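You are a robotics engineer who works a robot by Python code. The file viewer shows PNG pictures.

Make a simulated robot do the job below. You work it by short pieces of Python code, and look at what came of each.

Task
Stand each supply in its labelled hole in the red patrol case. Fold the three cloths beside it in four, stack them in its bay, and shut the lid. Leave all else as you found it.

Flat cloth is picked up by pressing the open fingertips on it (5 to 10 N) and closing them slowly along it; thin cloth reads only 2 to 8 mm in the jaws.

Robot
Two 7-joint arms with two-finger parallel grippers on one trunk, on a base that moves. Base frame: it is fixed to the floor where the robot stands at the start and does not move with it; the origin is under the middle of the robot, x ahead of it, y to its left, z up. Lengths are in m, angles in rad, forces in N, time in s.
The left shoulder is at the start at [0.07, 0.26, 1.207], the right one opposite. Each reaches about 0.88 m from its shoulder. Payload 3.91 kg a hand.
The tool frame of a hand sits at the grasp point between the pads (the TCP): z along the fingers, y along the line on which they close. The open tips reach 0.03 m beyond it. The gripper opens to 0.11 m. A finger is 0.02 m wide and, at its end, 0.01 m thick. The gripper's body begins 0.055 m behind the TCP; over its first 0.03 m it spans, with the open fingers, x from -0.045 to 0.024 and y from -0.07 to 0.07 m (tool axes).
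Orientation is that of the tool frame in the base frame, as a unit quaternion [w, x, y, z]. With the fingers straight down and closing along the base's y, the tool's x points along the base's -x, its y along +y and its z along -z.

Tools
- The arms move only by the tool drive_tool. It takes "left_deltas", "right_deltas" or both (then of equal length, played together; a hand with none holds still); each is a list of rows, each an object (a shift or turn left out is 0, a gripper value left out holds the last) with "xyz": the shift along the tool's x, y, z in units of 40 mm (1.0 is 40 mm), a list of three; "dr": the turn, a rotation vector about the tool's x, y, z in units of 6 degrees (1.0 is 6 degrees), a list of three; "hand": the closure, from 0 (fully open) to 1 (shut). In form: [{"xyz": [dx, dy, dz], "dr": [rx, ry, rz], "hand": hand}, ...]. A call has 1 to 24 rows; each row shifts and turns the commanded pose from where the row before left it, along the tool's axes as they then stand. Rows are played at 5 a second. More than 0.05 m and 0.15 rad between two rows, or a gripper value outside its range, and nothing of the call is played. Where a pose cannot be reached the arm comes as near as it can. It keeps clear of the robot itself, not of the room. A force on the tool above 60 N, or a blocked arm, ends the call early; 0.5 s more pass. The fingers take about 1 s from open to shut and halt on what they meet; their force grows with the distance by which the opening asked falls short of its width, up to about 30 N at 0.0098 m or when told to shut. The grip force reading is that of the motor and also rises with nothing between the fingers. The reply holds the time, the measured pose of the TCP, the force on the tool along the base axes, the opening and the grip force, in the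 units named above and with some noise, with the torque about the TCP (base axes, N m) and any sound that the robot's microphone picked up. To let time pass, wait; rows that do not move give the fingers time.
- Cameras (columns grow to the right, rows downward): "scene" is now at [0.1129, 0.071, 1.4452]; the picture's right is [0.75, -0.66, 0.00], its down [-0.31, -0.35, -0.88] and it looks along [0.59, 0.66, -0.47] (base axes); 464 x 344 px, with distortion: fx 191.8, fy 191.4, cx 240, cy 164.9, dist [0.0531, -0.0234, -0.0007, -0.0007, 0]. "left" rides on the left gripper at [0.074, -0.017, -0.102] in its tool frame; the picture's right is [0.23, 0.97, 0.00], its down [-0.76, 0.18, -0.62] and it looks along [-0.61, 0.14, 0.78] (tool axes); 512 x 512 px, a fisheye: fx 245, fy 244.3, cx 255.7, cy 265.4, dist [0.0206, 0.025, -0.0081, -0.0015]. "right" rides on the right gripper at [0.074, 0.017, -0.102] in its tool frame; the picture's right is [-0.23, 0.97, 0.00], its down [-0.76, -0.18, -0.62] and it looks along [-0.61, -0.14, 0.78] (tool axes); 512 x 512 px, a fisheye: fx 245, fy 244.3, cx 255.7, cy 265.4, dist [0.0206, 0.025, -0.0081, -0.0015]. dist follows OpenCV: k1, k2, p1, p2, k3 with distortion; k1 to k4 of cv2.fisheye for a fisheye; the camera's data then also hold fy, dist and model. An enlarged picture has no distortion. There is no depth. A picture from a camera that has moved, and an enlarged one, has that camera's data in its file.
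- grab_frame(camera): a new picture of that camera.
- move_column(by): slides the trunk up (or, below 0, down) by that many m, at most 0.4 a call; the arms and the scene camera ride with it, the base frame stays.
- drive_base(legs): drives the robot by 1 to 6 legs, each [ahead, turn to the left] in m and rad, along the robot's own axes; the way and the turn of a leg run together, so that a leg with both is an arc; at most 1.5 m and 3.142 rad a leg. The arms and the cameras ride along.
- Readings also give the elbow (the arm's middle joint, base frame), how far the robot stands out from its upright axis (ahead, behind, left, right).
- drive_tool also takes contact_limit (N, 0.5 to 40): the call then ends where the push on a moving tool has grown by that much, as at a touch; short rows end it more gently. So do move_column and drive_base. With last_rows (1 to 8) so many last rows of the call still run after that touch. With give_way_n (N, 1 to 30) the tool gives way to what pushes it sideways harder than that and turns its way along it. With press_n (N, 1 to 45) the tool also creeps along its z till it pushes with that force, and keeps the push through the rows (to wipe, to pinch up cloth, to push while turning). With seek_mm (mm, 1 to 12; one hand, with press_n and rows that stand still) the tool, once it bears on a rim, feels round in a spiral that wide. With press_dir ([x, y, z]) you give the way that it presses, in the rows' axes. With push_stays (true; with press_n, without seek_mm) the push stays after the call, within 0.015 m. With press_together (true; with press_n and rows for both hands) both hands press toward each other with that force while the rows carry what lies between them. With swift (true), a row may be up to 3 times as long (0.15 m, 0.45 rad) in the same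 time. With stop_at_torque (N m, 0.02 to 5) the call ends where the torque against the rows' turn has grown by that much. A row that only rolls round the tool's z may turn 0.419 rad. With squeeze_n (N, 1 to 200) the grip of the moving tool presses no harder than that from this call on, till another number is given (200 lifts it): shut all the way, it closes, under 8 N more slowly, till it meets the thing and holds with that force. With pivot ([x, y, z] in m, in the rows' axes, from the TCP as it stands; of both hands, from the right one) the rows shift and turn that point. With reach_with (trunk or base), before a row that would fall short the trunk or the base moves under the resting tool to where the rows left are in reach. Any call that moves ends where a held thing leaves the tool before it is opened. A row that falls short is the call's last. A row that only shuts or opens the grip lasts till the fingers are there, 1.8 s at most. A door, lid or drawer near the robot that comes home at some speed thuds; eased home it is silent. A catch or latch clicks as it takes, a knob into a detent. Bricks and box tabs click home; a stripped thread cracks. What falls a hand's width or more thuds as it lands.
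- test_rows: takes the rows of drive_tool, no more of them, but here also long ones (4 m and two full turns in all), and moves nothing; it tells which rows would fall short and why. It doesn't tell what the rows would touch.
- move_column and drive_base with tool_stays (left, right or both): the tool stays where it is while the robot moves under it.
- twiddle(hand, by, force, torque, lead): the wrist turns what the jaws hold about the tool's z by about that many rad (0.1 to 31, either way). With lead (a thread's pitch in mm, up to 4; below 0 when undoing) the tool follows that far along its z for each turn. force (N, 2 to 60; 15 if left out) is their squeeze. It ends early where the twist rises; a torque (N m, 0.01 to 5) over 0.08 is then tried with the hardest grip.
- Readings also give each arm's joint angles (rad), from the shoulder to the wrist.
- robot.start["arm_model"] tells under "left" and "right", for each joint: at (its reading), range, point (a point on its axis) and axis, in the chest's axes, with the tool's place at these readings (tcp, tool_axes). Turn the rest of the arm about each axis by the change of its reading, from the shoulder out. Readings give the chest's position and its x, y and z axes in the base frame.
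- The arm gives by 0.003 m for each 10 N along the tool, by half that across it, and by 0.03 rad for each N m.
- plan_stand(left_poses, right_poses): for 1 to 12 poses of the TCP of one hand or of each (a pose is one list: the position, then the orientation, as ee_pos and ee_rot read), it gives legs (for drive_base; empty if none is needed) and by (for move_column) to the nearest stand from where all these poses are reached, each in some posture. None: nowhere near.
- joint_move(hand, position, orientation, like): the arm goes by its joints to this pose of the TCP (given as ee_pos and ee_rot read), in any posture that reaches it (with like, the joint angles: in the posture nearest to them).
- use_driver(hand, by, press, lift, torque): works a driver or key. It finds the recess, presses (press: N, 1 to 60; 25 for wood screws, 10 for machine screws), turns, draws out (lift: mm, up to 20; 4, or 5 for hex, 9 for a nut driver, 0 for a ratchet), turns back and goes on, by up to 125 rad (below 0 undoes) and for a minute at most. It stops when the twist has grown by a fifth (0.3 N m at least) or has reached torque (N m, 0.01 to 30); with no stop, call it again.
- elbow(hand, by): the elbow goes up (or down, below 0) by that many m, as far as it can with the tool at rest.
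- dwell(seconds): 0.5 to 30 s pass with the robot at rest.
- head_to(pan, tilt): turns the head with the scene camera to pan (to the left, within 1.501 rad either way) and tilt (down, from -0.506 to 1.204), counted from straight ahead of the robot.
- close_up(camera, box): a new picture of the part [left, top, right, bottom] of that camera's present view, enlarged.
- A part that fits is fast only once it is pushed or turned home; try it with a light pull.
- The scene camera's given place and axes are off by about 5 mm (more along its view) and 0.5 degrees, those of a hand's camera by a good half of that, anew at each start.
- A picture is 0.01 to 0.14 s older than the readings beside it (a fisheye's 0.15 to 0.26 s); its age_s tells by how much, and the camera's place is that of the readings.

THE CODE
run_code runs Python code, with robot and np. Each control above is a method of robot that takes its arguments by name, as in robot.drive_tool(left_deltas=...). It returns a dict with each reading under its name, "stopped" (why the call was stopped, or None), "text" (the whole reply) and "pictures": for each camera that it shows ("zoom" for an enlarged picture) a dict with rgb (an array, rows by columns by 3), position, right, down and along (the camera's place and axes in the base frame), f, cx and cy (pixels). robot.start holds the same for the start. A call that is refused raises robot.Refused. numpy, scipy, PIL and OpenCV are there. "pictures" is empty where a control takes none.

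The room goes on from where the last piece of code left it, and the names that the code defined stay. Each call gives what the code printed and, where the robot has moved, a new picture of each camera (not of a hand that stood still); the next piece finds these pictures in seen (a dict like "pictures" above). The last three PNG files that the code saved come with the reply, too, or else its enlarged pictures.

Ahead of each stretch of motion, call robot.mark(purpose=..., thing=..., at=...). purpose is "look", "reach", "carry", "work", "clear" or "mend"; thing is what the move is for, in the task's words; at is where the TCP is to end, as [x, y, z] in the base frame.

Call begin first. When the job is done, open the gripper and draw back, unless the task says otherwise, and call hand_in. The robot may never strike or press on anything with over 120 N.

Request:
begin()

```text
The code runs in /workdir/runs/start0.
time_s: 0.0
left_ee_pos: [0.3441, 0.5282, 1.1552]
left_ee_rot: [0.0, 0.0, 1.0, 0.0]
left_force: [0.0, 0.0, 0.0]
left_ft_torque: [0.0, 0.0, 0.0]
left_opening: 0.11
left_finger_force: 0.1
left_joint angles: [0.016, 2.269, 0.012, 2.035, -1.237, 0.627, 2.142]
left_elbow: [0.097, 0.55, 1.451]
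right_ee_pos: [0.4487, 0.087, 1.1843]
right_ee_rot: [0.0, 0.0, 1.0, 0.0]
right_force: [0.0, 0.0, 0.0]
right_ft_torque: [0.0, 0.0, 0.0]
right_opening: 0.11
right_finger_force: 0.0
right_joint angles: [2.515, -0.264, -2.114, 1.48, -0.764, 0.965, -2.812]
right_elbow: [0.293, -0.136, 1.488]
trunk travel left (down, up): [-0.717, 0.223]
robot x, y, heading: [-0.0023, 0.0015, 0.003]
stands out: [0.5, 0.28, 0.63, 0.33]
chest position: [0.0001, 0.0003, 1.2073]
chest axes: [[1.0, 0.0, -0.0001], [0.0, 1.0, -0.0003], [0.0001, 0.0003, 1.0]]
head pan, tilt: [0.843, 0.485]
at 0 s; pictures: scene, right, left
```

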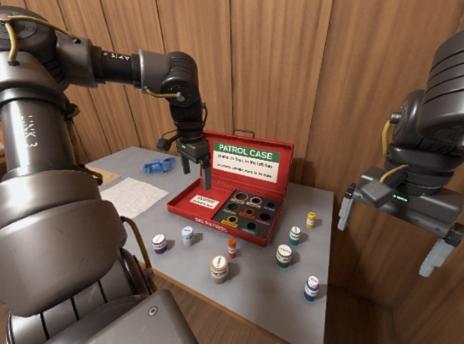

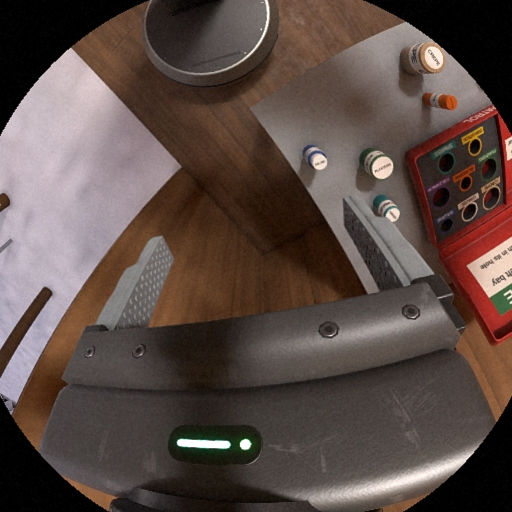

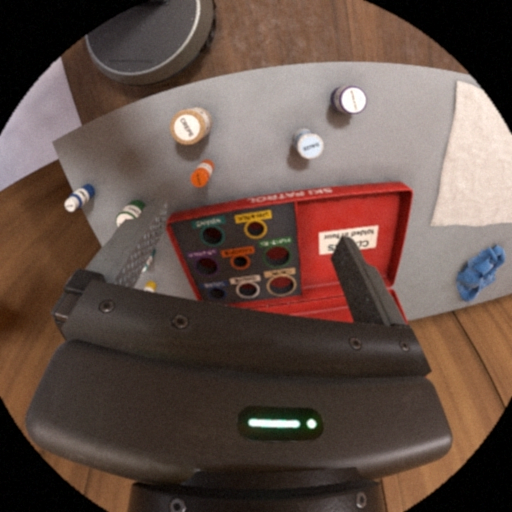

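```python
print(robot.start.keys())
for k,v in robot.start['pictures'].items():
    print(k,{a:b for a,b in v.items() if a!='rgb'})
print(robot.start['arm_model'])
z=robot.close_up(camera='scene',box=[150,120,330,260])
z=robot.close_up(camera='scene',box=[140,200,340,320])
z=robot.close_up(camera='left',box=[160,170,330,320])
print({a:b for a,b in z['pictures']['zoom'].items() if a!='rgb'}, z['pictures']['zoom']['rgb'].shape)
```

```text
dict_keys(['stopped', 'text', 'time_s', 'left_ee_pos', 'left_ee_rot', 'left_force', 'left_ft_torque', 'left_opening', 'left_finger_force', 'left_joint angles', 'left_elbow', 'right_ee_pos', 'right_ee_rot', 'right_force', 'right_ft_torque', 'right_opening', 'right_finger_force', 'right_joint angles', 'right_elbow', 'trunk travel left (down, up)', 'robot x, y, heading', 'stands out', 'chest position', 'chest axes', 'head pan, tilt', 'pictures', 'arm_model'])
scene {'position': array([0.1129, 0.071 , 1.4452]), 'right': array([ 7.471e-01, -6.647e-01,  1.000e-04]), 'down': array([-0.31  , -0.3487, -0.8845]), 'along': array([ 0.5879,  0.6608, -0.4666]), 'f': 191.8, 'cx': 240.0, 'cy': 164.9, 'fy': 191.4, 'dist': array([ 0.0531, -0.0234, -0.0007, -0.0007,  0.    ]), 'model': 'radial', 'age_s': 0.039}
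right {'position': array([0.3758, 0.103 , 1.2854]), 'right': array([ 0.2255,  0.9742, -0.001 ]), 'down': array([ 0.7619, -0.1756,  0.6235]), 'along': array([ 0.6073, -0.1413, -0.7818]), 'f': 245.0, 'cx': 255.7, 'cy': 265.4, 'fy': 244.3, 'dist': array([ 0.0206,  0.025 , -0.0081, -0.0015]), 'model': 'fisheye', 'age_s': 0.193}
left {'position': array([0.2703, 0.5106, 1.2575]), 'right': array([-0.2285,  0.9736, -0.001 ]), 'down': array([0.7611, 0.1792, 0.6234]), 'along': array([ 0.6071,  0.1417, -0.7819]), 'f': 245.0, 'cx': 255.7, 'cy': 265.4, 'fy': 244.3, 'dist': array([ 0.0206,  0.025 , -0.0081, -0.0015]), 'model': 'fisheye', 'age_s': 0.22}
{'left': {'at': [0.01641, 2.26875, 0.01309, 2.03436, -1.23814, 0.62675, 2.14204], 'range': [[-1.15192, 2.96706], [-0.40143, 2.56563], [-2.56563, 2.56563], [0.03491, 2.51327], [-1.46608, 1.46608], [-2.00713, 2.00713], [-3.00197, 3.00197]], 'point': [[0.0699, 0.1874, 0.0001], [0.0699, 0.2598, 0.0002], [0.0687, 0.3468, 0.0731], [0.0969, 0.5494, 0.2442], [0.319, 0.4893, 0.2012], [0.3436, 0.5275, 0.1384], [0.3437, 0.5275, 0.0834]], 'axis': [[0.0, -1.0, -0.0003], [0.9999, 0.0, 0.0165], [0.0106, -0.766, -0.6427], [0.0257, 0.6428, -0.7656], [-0.4375, -0.6814, -0.5867], [-0.8412, 0.5407, -0.0007], [-0.0007, 0.0002, 1.0]], 'slides': [False, False, False, False, False, False, False], 'tcp': [0.3438, 0.5275, -0.0516], 'tool_axes': [[-1.0, 0.0, -0.0007], [0.0, 1.0, -0.0002], [0.0007, -0.0002, -1.0]]}, 'right': {'at': [2.51502, -0.26302, -2.11307, 1.48074, -0.76515, 0.96552, -2.8126], 'range': [[-1.15192, 2.96706], [-0.40143, 2.56563], [-2.56563, 2.56563], [0.03491, 2.51327], [-1.46608, 1.46608], [-2.00713, 2.00713], [-3.00197, 3.00197]], 'point': [[0.0699, -0.1881, 0.0], [0.0699, -0.2605, 0.0], [0.1341, -0.231, 0.0888], [0.293, -0.1365, 0.2811], [0.388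, 0.0658, 0.2113], [0.4483, 0.0864, 0.1672], [0.4483, 0.0864, 0.1122]], 'axis': [[0.0, -1.0, -0.0003], [0.8101, 0.0002, -0.5863], [0.5661, 0.2598, 0.7823], [-0.7725, 0.4983, 0.3936], [0.538, 0.1843, 0.8226], [-0.3236, 0.9462, -0.0004], [0.0004, -0.0003, -1.0]], 'slides': [False, False, False, False, False, False, False], 'tcp': [0.4484, 0.0863, -0.0228], 'tool_axes': [[-1.0, -0.0005, -0.0004], [-0.0005, 1.0, -0.0003], [0.0004, -0.0003, -1.0]]}}
{'position': array([0.2703, 0.5106, 1.2575]), 'right': array([-0.2285,  0.9736, -0.001 ]), 'down': array([0.7611, 0.1792, 0.6234]), 'along': array([ 0.6071,  0.1417, -0.7819]), 'f': 673.9, 'cx': 290.5, 'cy': 320.8, 'age_s': 0.22} (512, 512, 3)
at 0 s; pictures: 002_zoom.png, 003_zoom.png, 004_zoom.png
```

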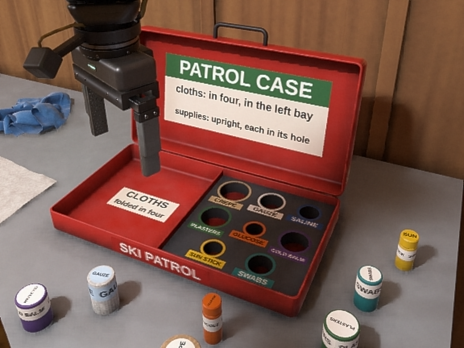

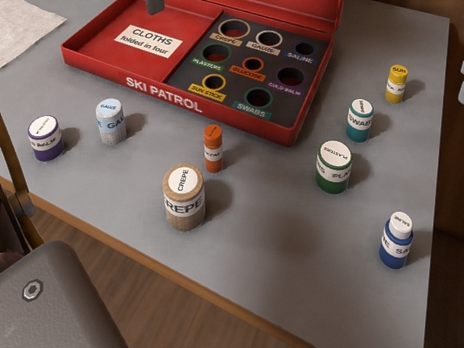

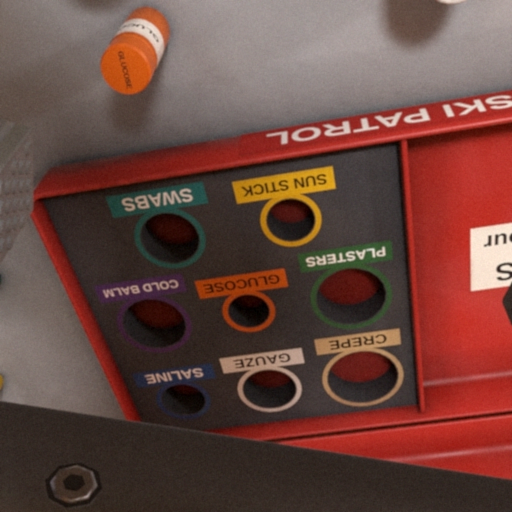

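```python
z=robot.close_up(camera='scene',box=[60,130,200,240])
z=robot.close_up(camera='left',box=[380,50,512,320])
z=robot.close_up(camera='scene',box=[0,110,150,230])
import os
print(os.listdir('.'))
```

```text
['now.json', '.link', '.new', '.mark', '.shown', 'printed.txt', 'pics']
at 0 s; pictures: 005_zoom.png, 006_zoom.png, 007_zoom.png
```

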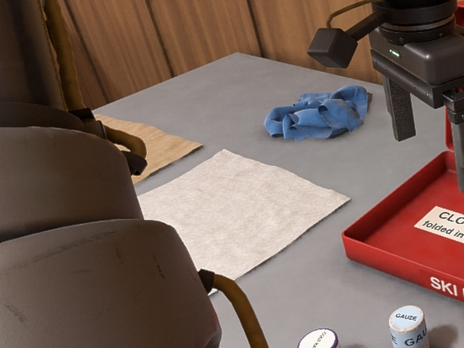

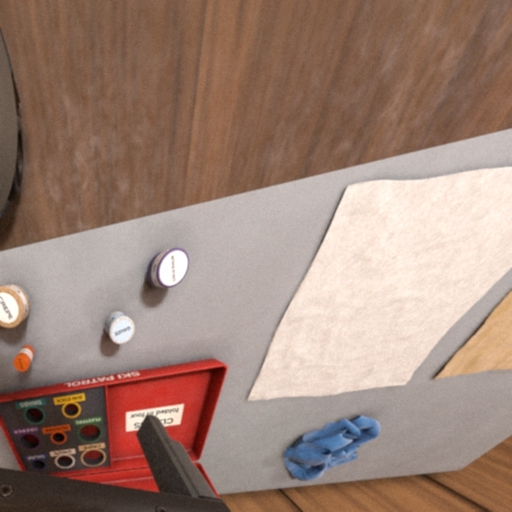

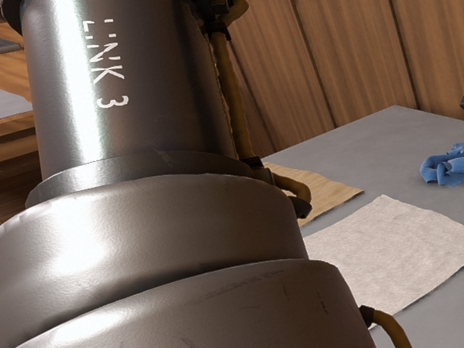

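```python
z=robot.close_up(camera='left',box=[440,230,512,310])
z=robot.close_up(camera='left',box=[452,20,512,330])
z=robot.close_up(camera='scene',box=[135,148,185,185])
print(os.listdir('pics'))
```

```text
['001_scene.png', '001_right.png', '007_zoom.json', '004_zoom.png', '008_zoom.png', '000_scene.png', '003_zoom.json', '005_zoom.png', '000_left.json', '001_right.json', '000_left.png', '002_zoom.json', '000_scene.json', '007_zoom.png', '010_zoom.json', '008_zoom.json', '009_zoom.png', '000_right.png', '001_left.png', '001_left.json', '006_zoom.json', '006_zoom.png', '004_zoom.json', '010_zoom.png', '003_zoom.png', '009_zoom.json', '002_zoom.png', '005_zoom.json', '001_scene.json', '000_right.json']
at 0 s; pictures: 008_zoom.png, 009_zoom.png, 010_zoom.png
```

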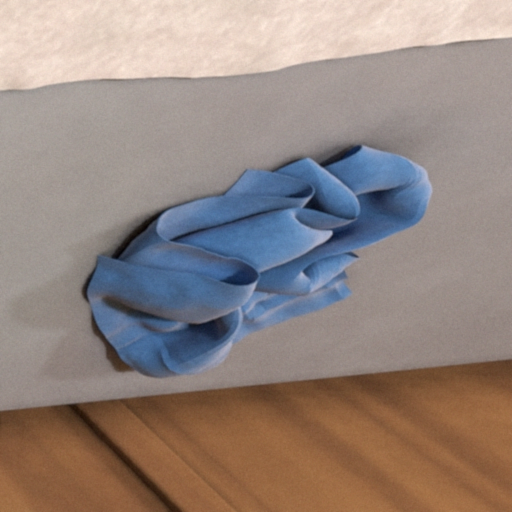

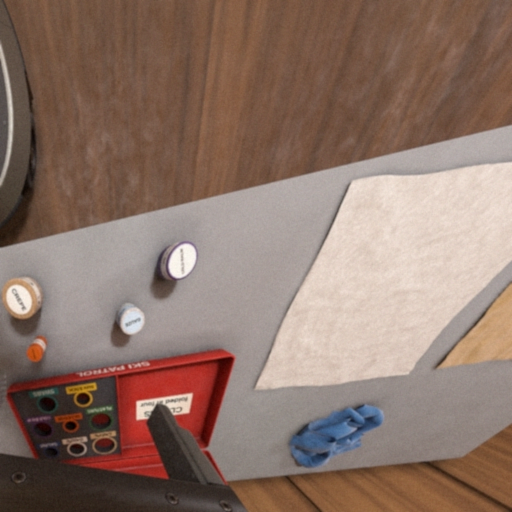

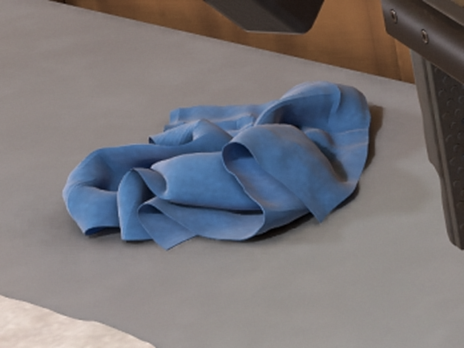

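```python
import cv2, json
from PIL import Image, ImageDraw
from scipy.spatial.transform import Rotation as Rot
np.set_printoptions(precision=4,suppress=True)
def camR(c): return np.stack([c['right'],c['down'],c['along']],1)
def Kof(c): return np.array([[c['f'],0,c['cx']],[0,c.get('fy',c['f']),c['cy']],[0,0,1.]])
def rays(c,uv):
    uv=np.asarray(uv,float).reshape(-1,2)
    m=c.get('model',None)
    x=(uv[:,0]-c['cx'])/c['f']; y=(uv[:,1]-c['cy'])/c.get('fy',c['f'])
    if m=='fisheye':
        k=c['dist']; td=np.hypot(x,y); t=td.copy()
        for i in range(20):
            f=t*(1+k[0]*t**2+k[1]*t**4+k[2]*t**6+k[3]*t**8)-td
            df=1+3*k[0]*t**2+5*k[1]*t**4+7*k[2]*t**6+9*k[3]*t**8
            t=t-f/df
        s=np.sin(t)/np.maximum(td,1e-9)
        d=np.stack([x*s,y*s,np.cos(t)],1)
    elif m=='radial':
        p=cv2.undistortPoints(uv.reshape(-1,1,2),Kof(c),np.array(c['dist'])).reshape(-1,2)
        d=np.c_[p,np.ones(len(p))]
    else:
        d=np.stack([x,y,np.ones_like(x)],1)
    d=d@camR(c).T
    return d/np.linalg.norm(d,axis=1,keepdims=True)
def proj(c,P):
    P=np.asarray(P,float).reshape(-1,3)
    q=(P-c['position'])@np.linalg.inv(camR(c)).T
    m=c.get('model',None)
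    if m=='fisheye':
        k=c['dist']; r=np.hypot(q[:,0],q[:,1]); t=np.arctan2(r,q[:,2])
        td=t*(1+k[0]*t**2+k[1]*t**4+k[2]*t**6+k[3]*t**8)
        x=q[:,0]/np.maximum(r,1e-9)*td; y=q[:,1]/np.maximum(r,1e-9)*td
    else:
        zz=np.maximum(q[:,2],1e-6)
        x=q[:,0]/zz; y=q[:,1]/zz
        if m=='radial':
            k1,k2,p1,p2,k3=c['dist']; r2=x*x+y*y; r2=np.minimum(r2,3.0); g=1+k1*r2+k2*r2**2+k3*r2**3
            x,y=x*g+2*p1*x*y+p2*(r2+2*x*x), y*g+p1*(r2+2*y*y)+2*p2*x*y
    return np.stack([x*c['f']+c['cx'],y*c.get('fy',c['f'])+c['cy']],1)
def onz(c,uv,z):
    d=rays(c,uv); t=(z-c['position'][2])/d[:,2]
    r=c['position']+d*t[:,None]
    return r if len(r)>1 else r[0]
def tri(*obs):
    A=np.zeros((3,3)); b=np.zeros(3); L=[]
    for c,uv in obs:
        d=rays(c,uv)[0]; M=np.eye(3)-np.outer(d,d); A+=M; b+=M@c['position']; L.append((M,c['position']))
    p=np.linalg.solve(A,b)
    return p,[round(float(np.linalg.norm(M@(p-o))),4) for M,o in L]
def loadpic(name):
    j=json.load(open('pics/'+name+'.json'))
    return j
print(loadpic('002_zoom'))
def zoom(cam,box):
    return robot.close_up(camera=cam,box=[int(b) for b in box])['pictures']['zoom']
def ortho(c,z,x0,x1,y0,y1,res=0.001,grid=0.05,name=None):
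    # top view: up = +x, left = +y
    xs=np.arange(x1,x0,-res); ys=np.arange(y1,y0,-res)
    X,Y=np.meshgrid(xs,ys,indexing='ij')
    uv=proj(c,np.stack([X.ravel(),Y.ravel(),np.full(X.size,z)],1)).astype(np.float32)
    im=cv2.remap(np.ascontiguousarray(c['rgb']),uv[:,0].reshape(X.shape),uv[:,1].reshape(X.shape),cv2.INTER_CUBIC)
    raw=im.copy()
    if grid:
        for gx in np.arange(np.ceil(x0/grid)*grid,x1,grid):
            r=int(round((x1-gx)/res)); 
            if r<im.shape[0]:
                im[r,::4]=(0,255,0); cv2.putText(im,'%.2f'%gx,(0,r-2),cv2.FONT_HERSHEY_SIMPLEX,0.4,(255,255,0),1)
        for gy in np.arange(np.ceil(y0/grid)*grid,y1,grid):
            cc=int(round((y1-gy)/res)); 
            if cc<im.shape[1]:
                im[::4,cc]=(0,255,0); cv2.putText(im,'%.2f'%gy,(cc+2,12),cv2.FONT_HERSHEY_SIMPLEX,0.4,(255,255,0),1)
    if name: Image.fromarray(im).save(name)
    return im if grid else raw
S0=robot.start['pictures']
zs=zoom('scene',[150,120,330,260]); zs2=zoom('scene',[140,200,340,320]); zl=zoom('left',[160,170,330,320]); zc=zoom('scene',[60,130,200,240]); zl2=zoom('left',[380,50,512,320])
print('hole sun',tri((zs,(212,247)),(zl,(291,220))))
print('hole swabs',tri((zs,(260,264)),(zl,(170,237))))
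print('hole crepe',tri((zs,(234,190)),(zl,(363,377))))
print('hole gauze',tri((zs,(271,201)),(zl,(269,389))))
print('white corner',tri((zc,(351,198)),(zl2,(249,399))))
print('white corner2',tri((zc,(223,150)),(zl2,(405,385))))
print('tan corner',tri((zc,(203,145)),(zl2,(434,378))))
print('table corner',tri((zc,(237,52)),(zl2,(463,470))))
```

```text
{'position': [0.1129, 0.071, 1.4452], 'right': [0.7471, -0.6647, 0.0001], 'down': [-0.31, -0.3487, -0.8845], 'along': [0.5879, 0.6608, -0.4666], 'f': 479.6, 'cx': 231.7, 'cy': 112.1, 'age_s': 0.039}
hole sun (array([0.5045, 0.5649, 0.8457]), [0.0019, 0.0019])
hole swabs (array([0.5416, 0.4838, 0.841 ]), [0.0026, 0.0026])
hole crepe (array([0.6395, 0.6589, 0.8458]), [0.0037, 0.0037])
hole gauze (array([0.6722, 0.5851, 0.8444]), [0.0033, 0.0033])
white corner (array([0.392 , 0.9534, 0.8321]), [0.0022, 0.0022])
white corner2 (array([0.2839, 1.314 , 0.804 ]), [0.0027, 0.0027])
tan corner (array([0.2567, 1.3406, 0.814 ]), [0.0032, 0.0032])
table corner (array([0.4539, 1.8275, 0.8097]), [0.0035, 0.0035])
at 0 s; pictures: 013_zoom.png, 014_zoom.png, 015_zoom.png
```

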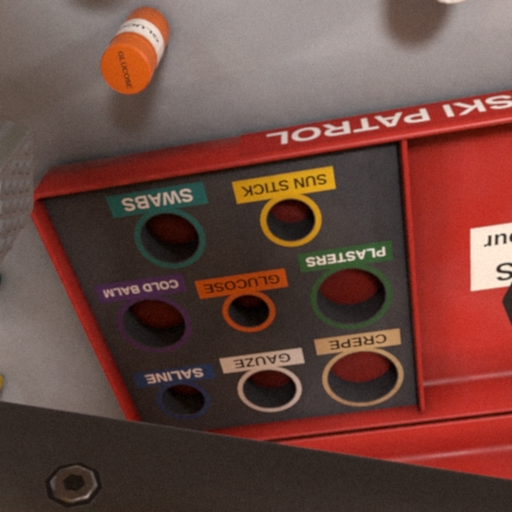

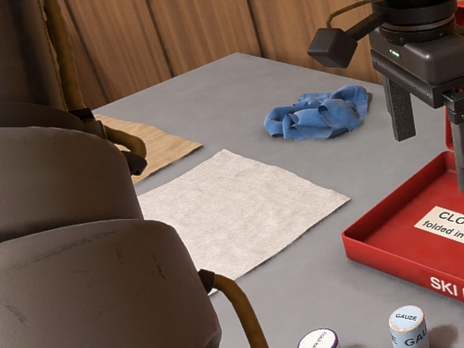

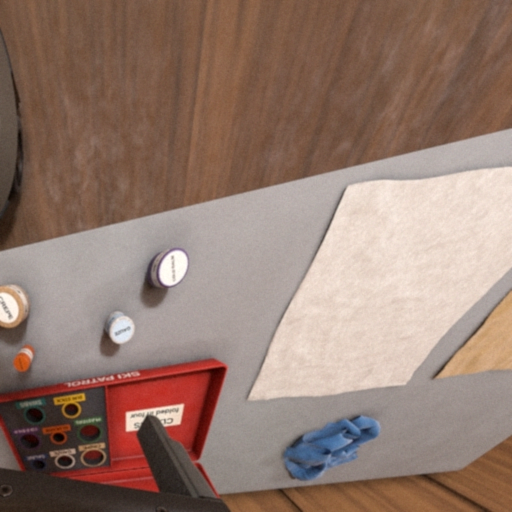

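```python
a=ortho(S0['scene'],0.81,-0.3,1.1,-0.1,1.9,res=0.002,grid=0.1,name='o1.png')
b=ortho(S0['left'],0.81,-0.3,1.1,-0.1,1.9,res=0.002,grid=0.1,name='o2.png')
b=ortho(S0['right'],0.81,-0.3,1.1,-0.1,1.9,res=0.002,grid=0.1,name='o3.png')
```

```text
at 0 s; pictures: o1.png, o2.png, o3.png
```

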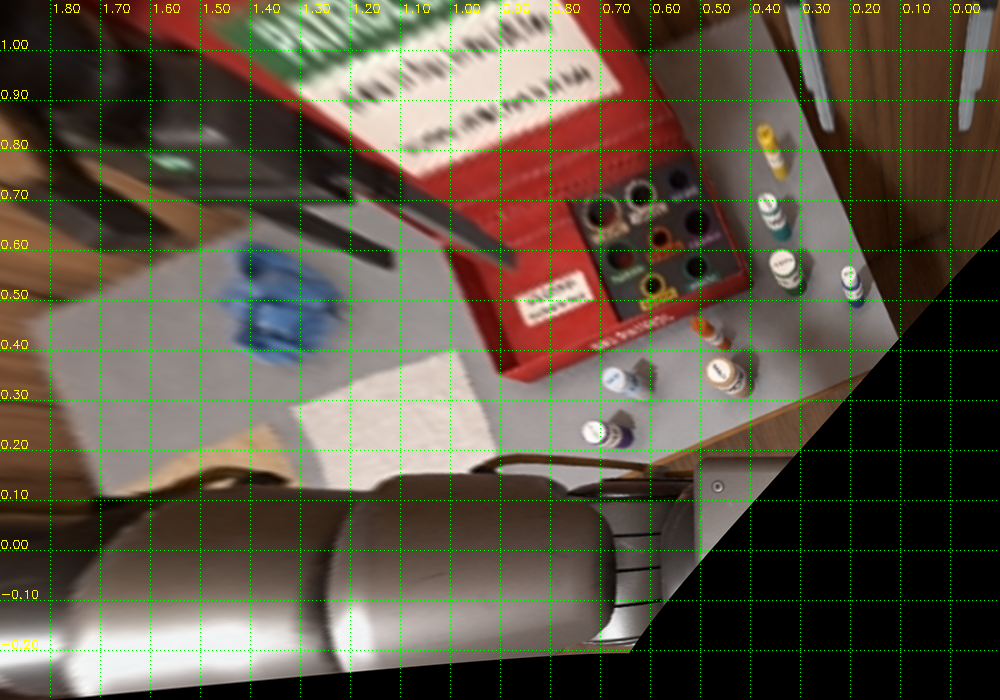

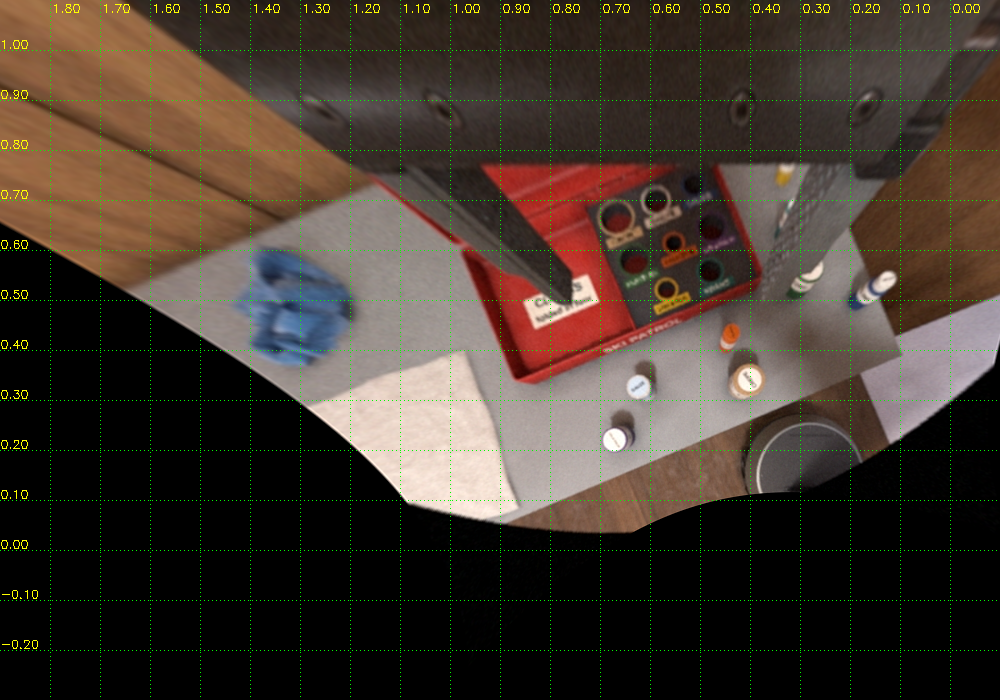

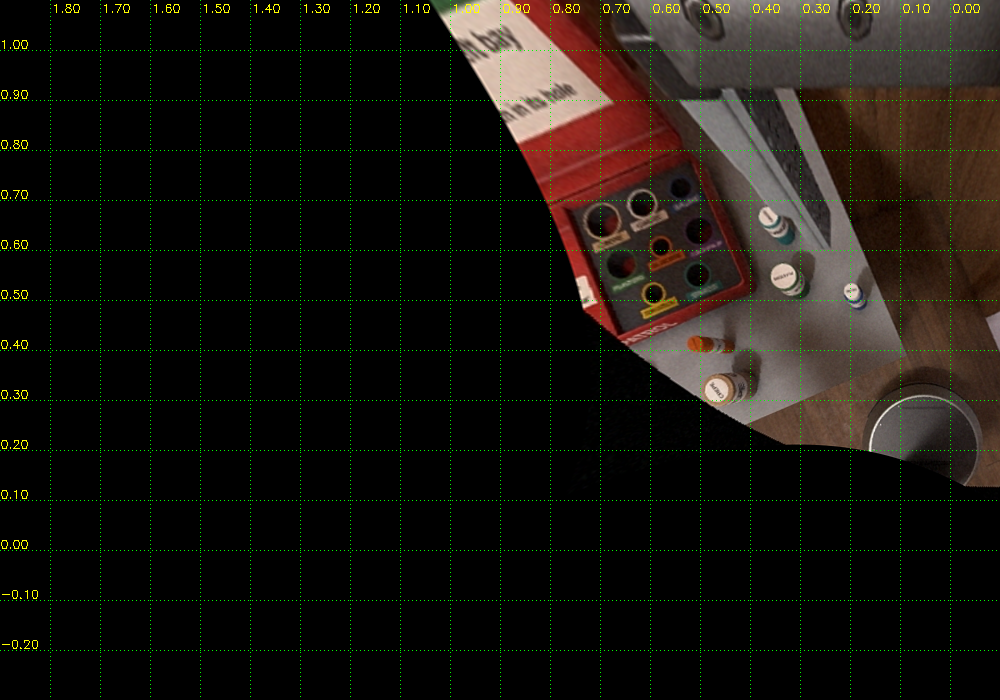

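```python
import time
za=zoom('left',[60,0,260,160]); zb=zoom('right',[120,0,320,160]); zc_=zoom('left',[240,0,480,120])
q=[0,0,1,0]
th=0.394
def T2B(u,v,z=0): return np.array([u*np.cos(th)-v*np.sin(th),u*np.sin(th)+v*np.cos(th),z])
def B2T(p): p=np.asarray(p); return np.stack([p[...,0]*np.cos(th)+p[...,1]*np.sin(th),-p[...,0]*np.sin(th)+p[...,1]*np.cos(th),p[...,2]],-1)
def Rtool(yaw,tilt=0,roll=0):
    # yaw: heading of the side away from the camera (base frame); tilt: fingers lean to that heading
    return Rot.from_euler('z',yaw)*Rot.from_euler('y',-tilt)*Rot.from_euler('x',roll)*Rot.from_quat([0,1,0,0])
def wxyz(R): q=R.as_quat(); return [q[3],q[0],q[1],q[2]]
def fromw(q): return Rot.from_quat([q[1],q[2],q[3],q[0]])
print(Rtool(0,0.3).as_matrix())
def pose(u,v,z,yaw=0,tilt=0): return list(T2B(u,v,z))+wxyz(Rtool(th+yaw,tilt))
for tilt in (0,0.35):
  r=robot.plan_stand(left_poses=[pose(0.85,0.36,0.88,0,tilt),pose(0.46,0.52,0.88,0,tilt),pose(0.47,0.27,0.88,0,tilt)],right_poses=[pose(0.86,0.24,0.88,0,tilt),pose(0.53,-0.02,0.88,0,tilt),pose(0.83,0.02,0.88,0,tilt)])
  print(r['text'])
```

```text
[[-0.9553  0.      0.2955]
 [ 0.      1.      0.    ]
 [-0.2955  0.     -0.9553]]
legs: [[0.0, 1.166], [0.5712, 0.0], [0.0, -0.904]]
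by: 0.2
legs: [[0.0, 1.107], [0.5031, 0.0], [0.0, -0.845]]
by: 0.2
at 0 s; pictures: scene, 016_zoom.png, 017_zoom.png, 018_zoom.png
```

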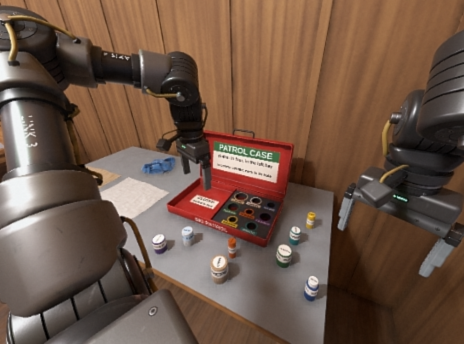

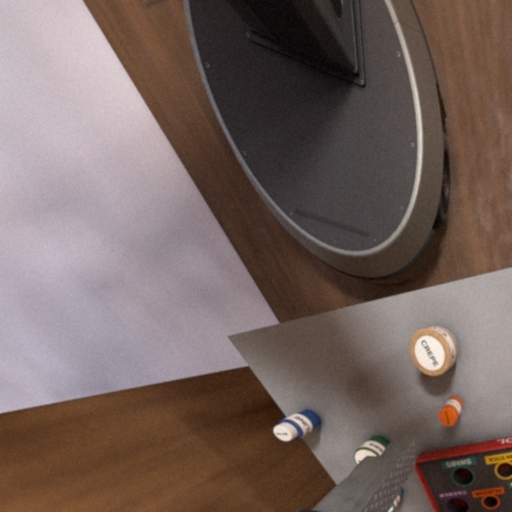

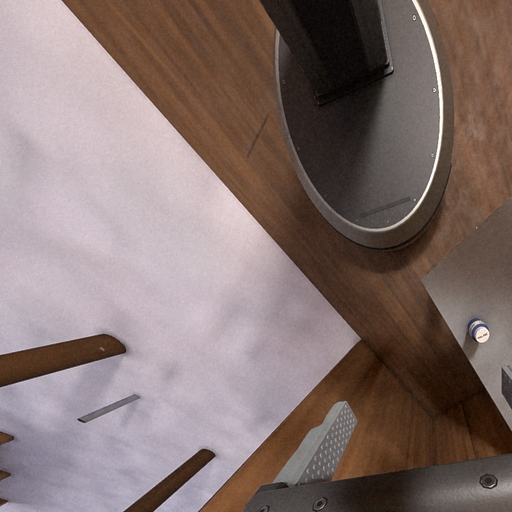

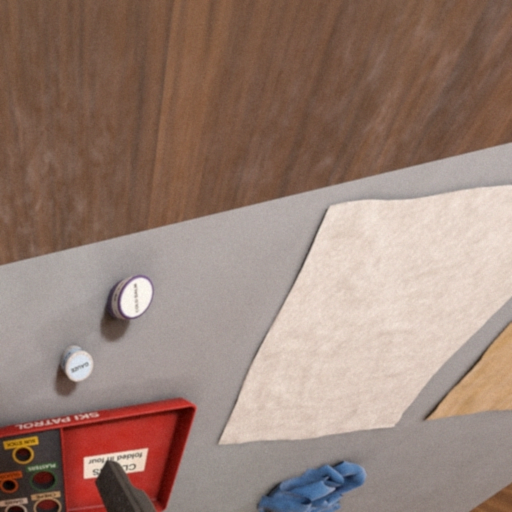

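```python
print('col corner',tri((za,(363,84)),(zb,(393,72))),tri((za,(248,35)),(zb,(317,103))))
print('slot',tri((za,(297,213)),(zb,(360,214))),tri((za,(368,236)),(zb,(411,200))))
AM=robot.start['arm_model']
def fk(h,q,full=False):
    m=AM[h]; R=np.eye(3); t=np.zeros(3); pts=[]; axs=[]
    for i in range(7):
        p=R@np.array(m['point'][i])+t; a=R@np.array(m['axis'][i]); a=a/np.linalg.norm(a)
        pts.append(p); axs.append(a)
        Ri=Rot.from_rotvec(a*(q[i]-m['at'][i])).as_matrix()
        R=Ri@R; t=Ri@(t-p)+p
    P=R@np.array(m['tcp'])+t; M=R@np.array(m['tool_axes']).T
    if full: return P,M,np.array(pts),np.array(axs)
    return P,M
def ik(h,P,M,q0,it=100,marg=0.05):
    q=np.array(q0,float); rg=np.array(AM[h]['range']); lo=rg[:,0]+marg; hi=rg[:,1]-marg
    for k in range(it):
        p,m,pts,axs=fk(h,q,True)
        e=np.r_[P-p,0.3*Rot.from_matrix(M@m.T).as_rotvec()]
        if np.linalg.norm(e)<2e-4: return q,np.linalg.norm(e)
        J=np.r_[np.cross(axs,p-pts).T,0.3*axs.T]
        w=np.ones(7)
        for _ in range(3):
            Jw=J*w
            dq=w*(Jw.T@np.linalg.solve(Jw@Jw.T+1e-4*np.eye(6),e))
            bad=((q<=lo+1e-6)&(dq<0))|((q>=hi-1e-6)&(dq>0))
            if not bad.any(): break
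            w[bad]=0
        n=np.abs(dq).max()
        if n>0.3: dq*=0.3/n
        q=np.clip(q+dq,lo,hi)
    return q,np.linalg.norm(e)
for h in ('left','right'):
    P,M,pts,axs=fk(h,np.zeros(7),True); print(h,P,'\n',M,'\n',pts,'\n',axs)
```

```text
col corner (array([-0.0522,  0.108 ,  0.2604]), [0.0013, 0.0013]) (array([-0.0564, -0.1204,  0.2582]), [0.0002, 0.0002])
slot (array([ 0.181 , -0.092 ,  0.2642]), [0.0032, 0.0032]) (array([0.1855, 0.0924, 0.2651]), [0.0012, 0.0012])
left [ 0.0701  0.26   -0.8777] 
 [[-1.     -0.0001  0.0002]
 [-0.0001  1.      0.0002]
 [-0.0002  0.0002 -1.    ]] 
 [[ 0.0699  0.1874  0.0001]
 [ 0.0699  0.2598  0.0002]
 [ 0.0699  0.2597 -0.1133]
 [ 0.101   0.2599 -0.3782]
 [ 0.07    0.2599 -0.6102]
 [ 0.0701  0.2599 -0.6877]
 [ 0.07    0.26   -0.7427]] 
 [[ 0.     -1.     -0.0003]
 [ 1.      0.      0.0001]
 [-0.0001 -0.0002  1.    ]
 [-0.     -1.     -0.0003]
 [ 1.      0.0001  0.0001]
 [ 0.0001 -1.     -0.0002]
 [-0.0002 -0.0002  1.    ]]
right [ 0.0702 -0.2602 -0.878 ] 
 [[-1.     -0.0001  0.0002]
 [-0.0001  1.      0.0004]
 [-0.0002  0.0004 -1.    ]] 
 [[ 0.0699 -0.1881  0.    ]
 [ 0.0699 -0.2605 -0.    ]
 [ 0.07   -0.2604 -0.1135]
 [ 0.101  -0.2604 -0.3785]
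 [ 0.0701 -0.2602 -0.6105]
 [ 0.0701 -0.2602 -0.688 ]
 [ 0.0701 -0.2602 -0.743 ]] 
 [[ 0.     -1.     -0.0003]
 [-1.      0.     -0.0001]
 [ 0.0001  0.0003 -1.    ]
 [ 0.0001 -1.     -0.0004]
 [-1.     -0.0001 -0.0001]
 [ 0.0001 -1.     -0.0003]
 [ 0.0002  0.0004 -1.    ]]
at 0 s; pictures: none, as the robot has not moved
```

```python
def montage(ims,name,cols=3,labels=None):
    h=max(i.shape[0] for i in ims); w=max(i.shape[1] for i in ims)
    rows=(len(ims)+cols-1)//cols
    M=np.zeros((rows*h,cols*w,3),np.uint8)
    for k,i in enumerate(ims):
        r,c=divmod(k,cols); M[r*h:r*h+i.shape[0],c*w:c*w+i.shape[1]]=i
    Image.fromarray(M).save(name)
tops={'saline':((311,282),(316,157),(72,205)),'plasters':((284,250),(380,167),None),'swabs':((296,231),(390,212),None),'sun':((312,215),None,(150,287)),
'glucose':((232,240),(450,102),(200,178)),'crepe':((220,262),(433,57),(185,127)),'gauze':((187,230),None,(309,147)),'balm':((158,238),None,(353,99))}
for k,(s,r_,l) in tops.items():
    obs=[(S0['scene'],s)]
    if r_: obs.append((S0['right'],r_))
    if l: obs.append((S0['left'],l))
    p,e=tri(*obs); print(k,B2T(p),e)
hz=dict(crepe=(363,377),gauze=(269,389),saline=(183,400),plasters=(351,298),glucose=(249,311),balm=(154,322),sun=(291,220),swabs=(170,237))
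for k,uv in hz.items(): print(k,B2T(onz(zl,uv,0.845)))
z1=zoom('scene',[195,120,305,200]); z2=zoom('right',[400,100,512,350]); z3=zoom('scene',[255,130,315,230])
```

```text
saline [ 0.53   -0.018   0.8739] [0.0043, 0.0086, 0.0052]
plasters [0.6024 0.0789 0.8728] [0.0049, 0.0049]
swabs [0.6904 0.0588 0.8888] [0.0037, 0.0037]
sun [0.8215 0.0265 0.8496] [0.0243, 0.0243]
glucose [0.5511 0.2584 0.8826] [0.0054, 0.0045, 0.002]
crepe [0.4647 0.2561 0.8794] [0.0029, 0.0031, 0.0014]
gauze [0.5271 0.436  0.8817] [0.001, 0.001]
balm [0.4578 0.5127 0.8731] [0.0013, 0.0013]
crepe [0.8394 0.364  0.845 ]
gauze [0.8404 0.2836 0.845 ]
saline [0.8413 0.2079 0.845 ]
plasters [0.7556 0.3629 0.845 ]
glucose [0.7553 0.2837 0.845 ]
balm [0.7539 0.208  0.845 ]
sun [0.6811 0.3288 0.845 ]
swabs [0.6808 0.2415 0.845 ]
at 0 s; pictures: 022_zoom.png, 023_zoom.png, 024_zoom.png
```

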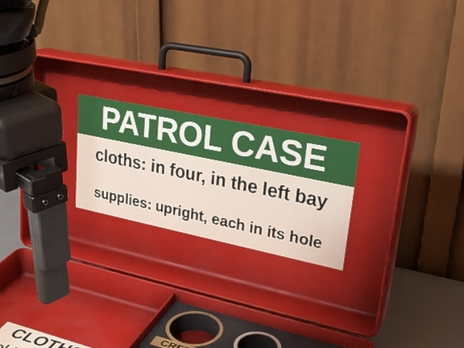

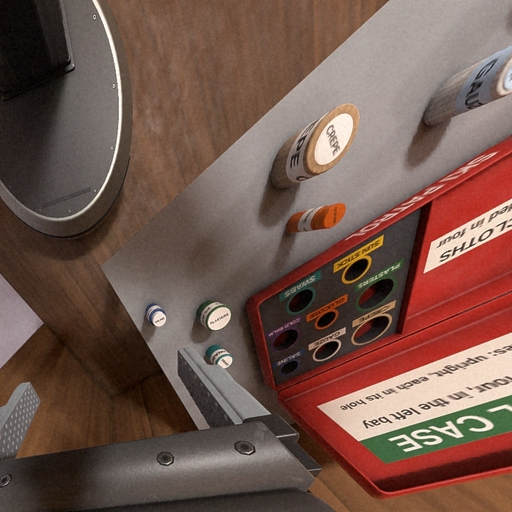

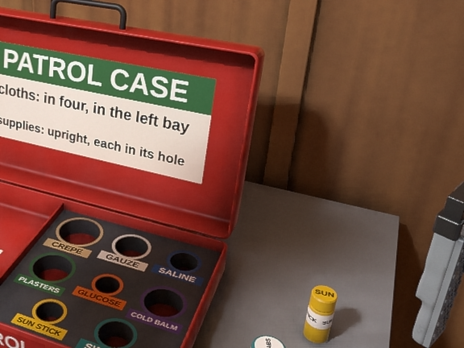

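```python
for n,a,b in [('lid top',(417,108),(380,496)),('lab top',(361,142),(367,457)),('lab bot',(343,270),(318,406)),('hinge',(380,338),(276,398))]:
    p,e=tri((z1,a),(z2,b)); print(n,B2T(p),e)
items={'saline':(0.53,-0.018),'plasters':(0.602,0.079),'swabs':(0.70,0.06),'sun':(0.81,0.02),'glucose':(0.551,0.258),'crepe':(0.465,0.256),'gauze':(0.527,0.436),'balm':(0.458,0.513)}
holes={k:B2T(onz(zl,uv,0.845))[:2] for k,uv in hz.items()}
hand_of=dict(saline='right',plasters='right',swabs='right',sun='right',glucose='left',crepe='left',gauze='left',balm='left')
rng=np.random.default_rng(0)
def margin(h,q):
    rg=np.array(AM[h]['range']); return np.min(np.minimum(q-rg[:,0],rg[:,1]-q))
def manip(h,q):
    p,m,pts,axs=fk(h,q,True); J=np.r_[np.cross(axs,p-pts).T,0.3*axs.T]; return np.linalg.svd(J)[1][-1]
def sols(h,P,M,n=12):
    out=[]; rg=np.array(AM[h]['range'])
    for i in range(n):
        q0=np.array([rng.uniform(0,2.5),rng.uniform(0,1.5),rng.uniform(-2,2),rng.uniform(0.5,2),rng.uniform(-1,1),rng.uniform(-1.5,1.5),rng.uniform(-2,2)])
        q,e=ik(h,P,M,q0,60)
        if e<1e-3: out.append(q)
    return out
ub,vb,zc0=0.22,0.27,1.25
for k in ['saline','crepe','balm']:
  h=hand_of[k]
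  for nm,uv in (('item',items[k]),('hole',holes[k])):
    for tilt in (0,0.3):
        P=np.array([uv[0]-ub,uv[1]-vb,0.89-zc0]); S=sols(h,P,Rtool(0,tilt).as_matrix())
        S.sort(key=lambda q:-manip(h,q))
        print(k,nm,tilt,len(S))
        for q in S[:3]: print('   ',np.round(q,2),round(margin(h,q),2),round(manip(h,q),3),np.round(fk(h,q,True)[2][3],2))
```

```text
lid top [0.9636 0.1574 1.1193] [0.0041, 0.0041]
lab top [1.0588 0.2355 1.0183] [0.0112, 0.0112]
lab bot [0.9364 0.2101 0.9166] [0.002, 0.002]
hinge [0.9109 0.1528 0.8594] [0.0027, 0.0027]
saline item 0 0
saline item 0.3 0
saline hole 0 9
    [ 0.74 -0.25 -0.21  1.16 -0.09 -1.93  0.41] 0.07 0.119 [ 0.34 -0.16 -0.25]
    [ 0.74 -0.24 -0.25  1.16 -0.   -1.93  0.35] 0.08 0.119 [ 0.34 -0.16 -0.25]
    [ 0.74 -0.23 -0.29  1.16  0.09 -1.93  0.28] 0.07 0.118 [ 0.34 -0.17 -0.25]
saline hole 0.3 7
    [ 0.63 -0.12 -0.52  1.42  0.3  -1.77  0.24] 0.24 0.135 [ 0.31 -0.2  -0.29]
    [ 1.55  0.07 -1.95  1.28 -1.1  -0.2   2.8 ] 0.21 0.108 [ 0.45 -0.26 -0.02]
    [ 1.5   0.09 -1.85  1.26 -1.16 -0.26  2.75] 0.26 0.107 [ 0.45 -0.26 -0.04]
crepe item 0 2
    [ 1.65 -0.35 -2.05  2.21 -1.1  -0.23 -2.23] 0.05 0.121 [0.42 0.1  0.01]
    [ 1.65 -0.35 -2.05  2.21 -1.1  -0.23 -2.23] 0.05 0.121 [0.42 0.1  0.01]
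crepe item 0.3 0
crepe hole 0 3
    [ 1.55  0.03 -1.99  0.99 -1.2   0.21  2.57] 0.26 0.071 [ 0.45  0.24 -0.02]
    [ 1.43  0.04 -1.65  0.87 -1.42 -0.05  2.39] 0.05 0.063 [ 0.45  0.25 -0.06]
    [ 1.43  0.04 -1.65  0.86 -1.42 -0.05  2.39] 0.05 0.063 [ 0.45  0.25 -0.06]
crepe hole 0.3 7
    [ 0.58 -0.11 -0.37  1.49  0.02 -1.79  0.36] 0.22 0.141 [ 0.3   0.21 -0.3 ]
    [ 0.58 -0.11 -0.37  1.49  0.03 -1.79  0.36] 0.22 0.141 [ 0.3   0.21 -0.3 ]
    [ 0.59 -0.09 -0.43  1.48  0.19 -1.79  0.25] 0.22 0.138 [ 0.3   0.21 -0.3 ]
balm item 0 0
balm item 0.3 0
balm hole 0 3
    [ 1.49 -0.24 -1.83  1.   -1.32  0.06  2.83] 0.14 0.074 [ 0.43  0.14 -0.04]
    [ 1.44 -0.24 -1.73  0.97 -1.39 -0.03  2.78] 0.07 0.072 [ 0.43  0.14 -0.05]
    [ 1.43 -0.23 -1.7   0.95 -1.42 -0.06  2.76] 0.05 0.071 [ 0.43  0.14 -0.06]
balm hole 0.3 8
    [ 0.58 -0.22 -0.8   1.49  0.18 -1.84  0.65] 0.16 0.144 [ 0.29  0.15 -0.29]
    [ 0.53 -0.35 -0.43  1.43 -0.77 -1.88  1.25] 0.05 0.119 [ 0.27  0.12 -0.29]
    [ 0.53 -0.35 -0.43  1.43 -0.77 -1.88  1.26] 0.05 0.118 [ 0.27  0.12 -0.29]
at 0 s; pictures: none, as the robot has not moved
```

```python
def rodb(a,t):
    # a (N,3), t (N,)
    K=np.zeros((len(t),3,3)); K[:,0,1]=-a[:,2];K[:,0,2]=a[:,1];K[:,1,0]=a[:,2];K[:,1,2]=-a[:,0];K[:,2,0]=-a[:,1];K[:,2,1]=a[:,0]
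    return np.eye(3)+np.sin(t)[:,None,None]*K+(1-np.cos(t))[:,None,None]*(K@K)
def fkb(h,Q):
    m=AM[h]; N=len(Q); R=np.tile(np.eye(3),(N,1,1)); t=np.zeros((N,3)); pts=[];axs=[]
    for i in range(7):
        a0=np.array(m['axis'][i]); a0=a0/np.linalg.norm(a0)
        p=R@np.array(m['point'][i])+t; a=R@a0; pts.append(p); axs.append(a)
        Ri=rodb(a,Q[:,i]-m['at'][i]); R=Ri@R; t=(Ri@(t-p)[...,None])[...,0]+p
    return R@np.array(m['tcp'])+t,R@np.array(m['tool_axes']).T,np.stack(pts,1),np.stack(axs,1)
def ikb(h,P,M,Q,it=60,marg=0.03):
    Q=np.array(Q,float); rg=np.array(AM[h]['range']); lo=rg[:,0]+marg; hi=rg[:,1]-marg
    for k in range(it+1):
        p,m,pts,axs=fkb(h,Q)
        e=np.c_[P-p,0.3*Rot.from_matrix(M@m.transpose(0,2,1)).as_rotvec()]
        J=np.concatenate([np.cross(axs,p[:,None]-pts),0.3*axs],2).transpose(0,2,1)
        if k==it: break
        w=np.ones_like(Q)
        for _ in range(2):
            Jw=J*w[:,None]
            dq=(Jw.transpose(0,2,1)@np.linalg.solve(Jw@Jw.transpose(0,2,1)+1e-4*np.eye(6),e[...,None]))[...,0]
            w[((Q<=lo+1e-6)&(dq<0))|((Q>=hi-1e-6)&(dq>0))]=0
        n=np.abs(dq).max(1,keepdims=True); dq*=np.minimum(1,0.4/np.maximum(n,1e-9))
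        Q=np.clip(Q+dq,lo,hi)
    mg=np.minimum(Q-rg[:,0],rg[:,1]-Q).min(1)
    return Q,np.linalg.norm(e,axis=1),mg,np.linalg.svd(J)[1][:,-1],pts
def allsol(h,P,M,n=200):
    rg=np.array(AM[h]['range']); Q=rng.uniform(rg[:,0],rg[:,1],(n,7))
    Q,e,mg,sv,pts=ikb(h,P,M,Q); ok=e<1e-3
    return Q[ok],mg[ok],sv[ok],pts[ok]
t0=time.time()
for dz in (-0.2,-0.33,-0.45,-0.55):
  for tilt in (0,0.3):
    print('dz',dz,'tilt',tilt,' (left arm, yaw 0) best margin: rows x=0.7..0.2, cols y=0.6..-0.1')
    for x in (0.7,0.6,0.5,0.4,0.3,0.22):
        s=''
        for y in (0.6,0.45,0.3,0.15,0.0,-0.1):
            Q,mg,sv,pts=allsol('left',np.array([x,y,dz]),Rtool(0,tilt).as_matrix(),80)
            if len(Q): i=mg.argmax(); s+='  %.2f(e%+.2f)'%(mg[i],pts[i,3,2])
            else: s+='      --      '
        print('  ',x,s)
print(time.time()-t0)
```

```text
dz -0.2 tilt 0  (left arm, yaw 0) best margin: rows x=0.7..0.2, cols y=0.6..-0.1
   0.7       --        0.19(e-0.03)  0.13(e+0.07)  0.13(e-0.01)  0.06(e-0.01)      --      
   0.6   0.14(e+0.06)  0.19(e+0.11)  0.17(e+0.11)  0.25(e+0.13)  0.21(e+0.10)      --      
   0.5   0.32(e+0.14)  0.27(e+0.15)  0.22(e+0.15)      --        0.14(e+0.20)  0.04(e+0.15)
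   0.4   0.38(e+0.19)  0.36(e+0.18)      --        0.16(e+0.19)  0.22(e+0.24)  0.14(e+0.13)
   0.3   0.48(e+0.18)  0.06(e+0.29)      --            --        0.18(e+0.25)  0.07(e+0.16)
   0.22   0.33(e+0.18)      --            --            --        0.06(e+0.26)      --      
dz -0.2 tilt 0.3  (left arm, yaw 0) best margin: rows x=0.7..0.2, cols y=0.6..-0.1
   0.7   0.44(e-0.06)  0.40(e+0.08)  0.33(e+0.09)  0.33(e+0.11)  0.14(e+0.06)      --      
   0.6   0.36(e+0.08)  0.19(e+0.14)  0.25(e+0.15)  0.12(e+0.09)  0.07(e+0.07)  0.07(e+0.06)
   0.5   0.54(e+0.12)  0.37(e+0.16)  0.11(e+0.09)  0.06(e+0.23)  0.18(e+0.18)  0.05(e+0.11)
   0.4   0.42(e+0.19)  0.18(e+0.27)      --        0.05(e+0.27)  0.14(e+0.25)  0.05(e+0.16)
   0.3   0.37(e+0.10)      --            --            --        0.04(e+0.14)      --      
   0.22   0.26(e+0.07)      --            --            --            --            --      
dz -0.33 tilt 0  (left arm, yaw 0) best margin: rows x=0.7..0.2, cols y=0.6..-0.1
   0.7       --        0.39(e-0.12)  0.31(e-0.13)  0.32(e-0.12)      --            --      
   0.6   0.34(e-0.13)  0.26(e+0.01)  0.32(e+0.04)  0.23(e+0.01)  0.22(e+0.01)      --      
   0.5   0.24(e+0.03)  0.36(e+0.04)  0.31(e+0.03)  0.06(e-0.02)  0.04(e+0.09)  0.04(e-0.03)
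   0.4   0.32(e+0.12)  0.30(e+0.03)  0.06(e-0.02)  0.10(e+0.10)  0.18(e+0.00)  0.11(e+0.01)
   0.3   0.56(e+0.08)  0.17(e+0.16)      --        0.03(e+0.12)  0.03(e+0.13)  0.05(e-0.03)
   0.22   0.43(e+0.06)      --            --            --        0.07(e-0.01)      --      
dz -0.33 tilt 0.3  (left arm, yaw 0) best margin: rows x=0.7..0.2, cols y=0.6..-0.1
   0.7   0.43(e-0.13)  0.48(e-0.02)  0.35(e-0.03)  0.45(e+0.01)  0.19(e-0.13)      --      
   0.6   0.50(e-0.01)  0.12(e-0.29)  0.45(e+0.02)  0.19(e+0.00)  0.16(e-0.28)  0.07(e-0.07)
   0.5   0.51(e-0.00)  0.37(e-0.02)  0.24(e-0.01)  0.03(e+0.12)  0.16(e+0.11)  0.07(e-0.29)
   0.4   0.67(e+0.05)  0.30(e-0.02)  0.06(e+0.10)  0.14(e+0.10)  0.17(e+0.07)  0.05(e-0.00)
   0.3   0.47(e+0.03)  0.06(e+0.14)      --            --        0.03(e+0.02)      --      
   0.22   0.37(e-0.02)      --            --            --            --            --      
dz -0.45 tilt 0  (left arm, yaw 0) best margin: rows x=0.7..0.2, cols y=0.6..-0.1
   0.7       --            --        0.44(e-0.19)  0.18(e-0.15)      --            --      
   0.6   0.47(e-0.19)  0.36(e-0.06)  0.33(e-0.09)  0.44(e-0.07)  0.15(e-0.21)      --      
   0.5   0.45(e-0.07)  0.38(e-0.07)  0.44(e-0.05)  0.22(e-0.09)  0.18(e-0.11)  0.04(e-0.14)
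   0.4   0.46(e-0.06)  0.46(e-0.06)  0.27(e-0.07)      --        0.13(e-0.00)  0.10(e-0.33)
   0.3   0.59(e-0.03)  0.42(e-0.07)  0.08(e-0.14)  0.17(e-0.05)  0.20(e-0.07)  0.07(e-0.14)
   0.22   0.64(e-0.01)  0.26(e-0.06)  0.07(e-0.31)  0.08(e-0.09)  0.12(e-0.13)      --      
dz -0.45 tilt 0.3  (left arm, yaw 0) best margin: rows x=0.7..0.2, cols y=0.6..-0.1
   0.7       --        0.68(e-0.23)  0.60(e-0.10)  0.48(e-0.20)  0.12(e-0.17)      --      
   0.6   0.67(e-0.23)  0.64(e-0.07)  0.59(e-0.08)  0.39(e-0.31)  0.33(e-0.13)  0.08(e-0.23)
   0.5   0.73(e-0.08)  0.51(e-0.05)  0.50(e-0.09)  0.30(e-0.36)  0.31(e-0.33)  0.15(e-0.31)
   0.4   0.81(e-0.06)  0.54(e-0.12)  0.36(e-0.13)  0.24(e-0.37)  0.20(e-0.35)  0.24(e-0.34)
   0.3   0.67(e-0.01)  0.33(e-0.16)  0.14(e-0.35)  0.20(e-0.36)  0.11(e-0.36)  0.12(e-0.35)
   0.22   0.57(e+0.04)  0.21(e-0.19)      --        0.08(e-0.32)  0.03(e-0.36)  0.04(e-0.35)
dz -0.55 tilt 0  (left arm, yaw 0) best margin: rows x=0.7..0.2, cols y=0.6..-0.1
   0.7       --            --            --            --            --            --      
   0.6       --        0.64(e-0.27)  0.56(e-0.27)  0.43(e-0.24)  0.04(e-0.20)      --      
   0.5   0.65(e-0.27)  0.49(e-0.15)  0.42(e-0.17)  0.43(e-0.16)  0.28(e-0.18)  0.03(e-0.25)
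   0.4   0.66(e-0.12)  0.65(e-0.12)  0.45(e-0.13)  0.28(e-0.38)  0.28(e-0.36)  0.13(e-0.25)
   0.3   0.81(e-0.10)  0.70(e-0.13)  0.40(e-0.20)  0.29(e-0.38)  0.26(e-0.38)  0.20(e-0.36)
   0.22   0.90(e-0.08)  0.56(e-0.15)  0.41(e-0.21)  0.34(e-0.36)  0.27(e-0.38)  0.29(e-0.37)
dz -0.55 tilt 0.3  (left arm, yaw 0) best margin: rows x=0.7..0.2, cols y=0.6..-0.1
   0.7       --            --        0.44(e-0.24)  0.15(e-0.20)      --            --      
   0.6   0.22(e-0.21)  0.76(e-0.30)  0.69(e-0.18)  0.63(e-0.18)  0.29(e-0.24)      --      
   0.5   0.87(e-0.15)  0.79(e-0.17)  0.65(e-0.20)  0.59(e-0.35)  0.43(e-0.27)  0.18(e-0.28)
   0.4   1.03(e-0.12)  0.82(e-0.18)  0.66(e-0.18)  0.59(e-0.37)  0.49(e-0.36)  0.27(e-0.34)
   0.3   0.95(e-0.11)  0.62(e-0.22)  0.47(e-0.35)  0.52(e-0.35)  0.42(e-0.36)  0.34(e-0.36)
   0.22   0.84(e-0.07)  0.51(e-0.16)  0.35(e-0.31)  0.41(e-0.33)  0.35(e-0.36)  0.35(e-0.36)
12.08690857887268
at 0 s; pictures: none, as the robot has not moved
```

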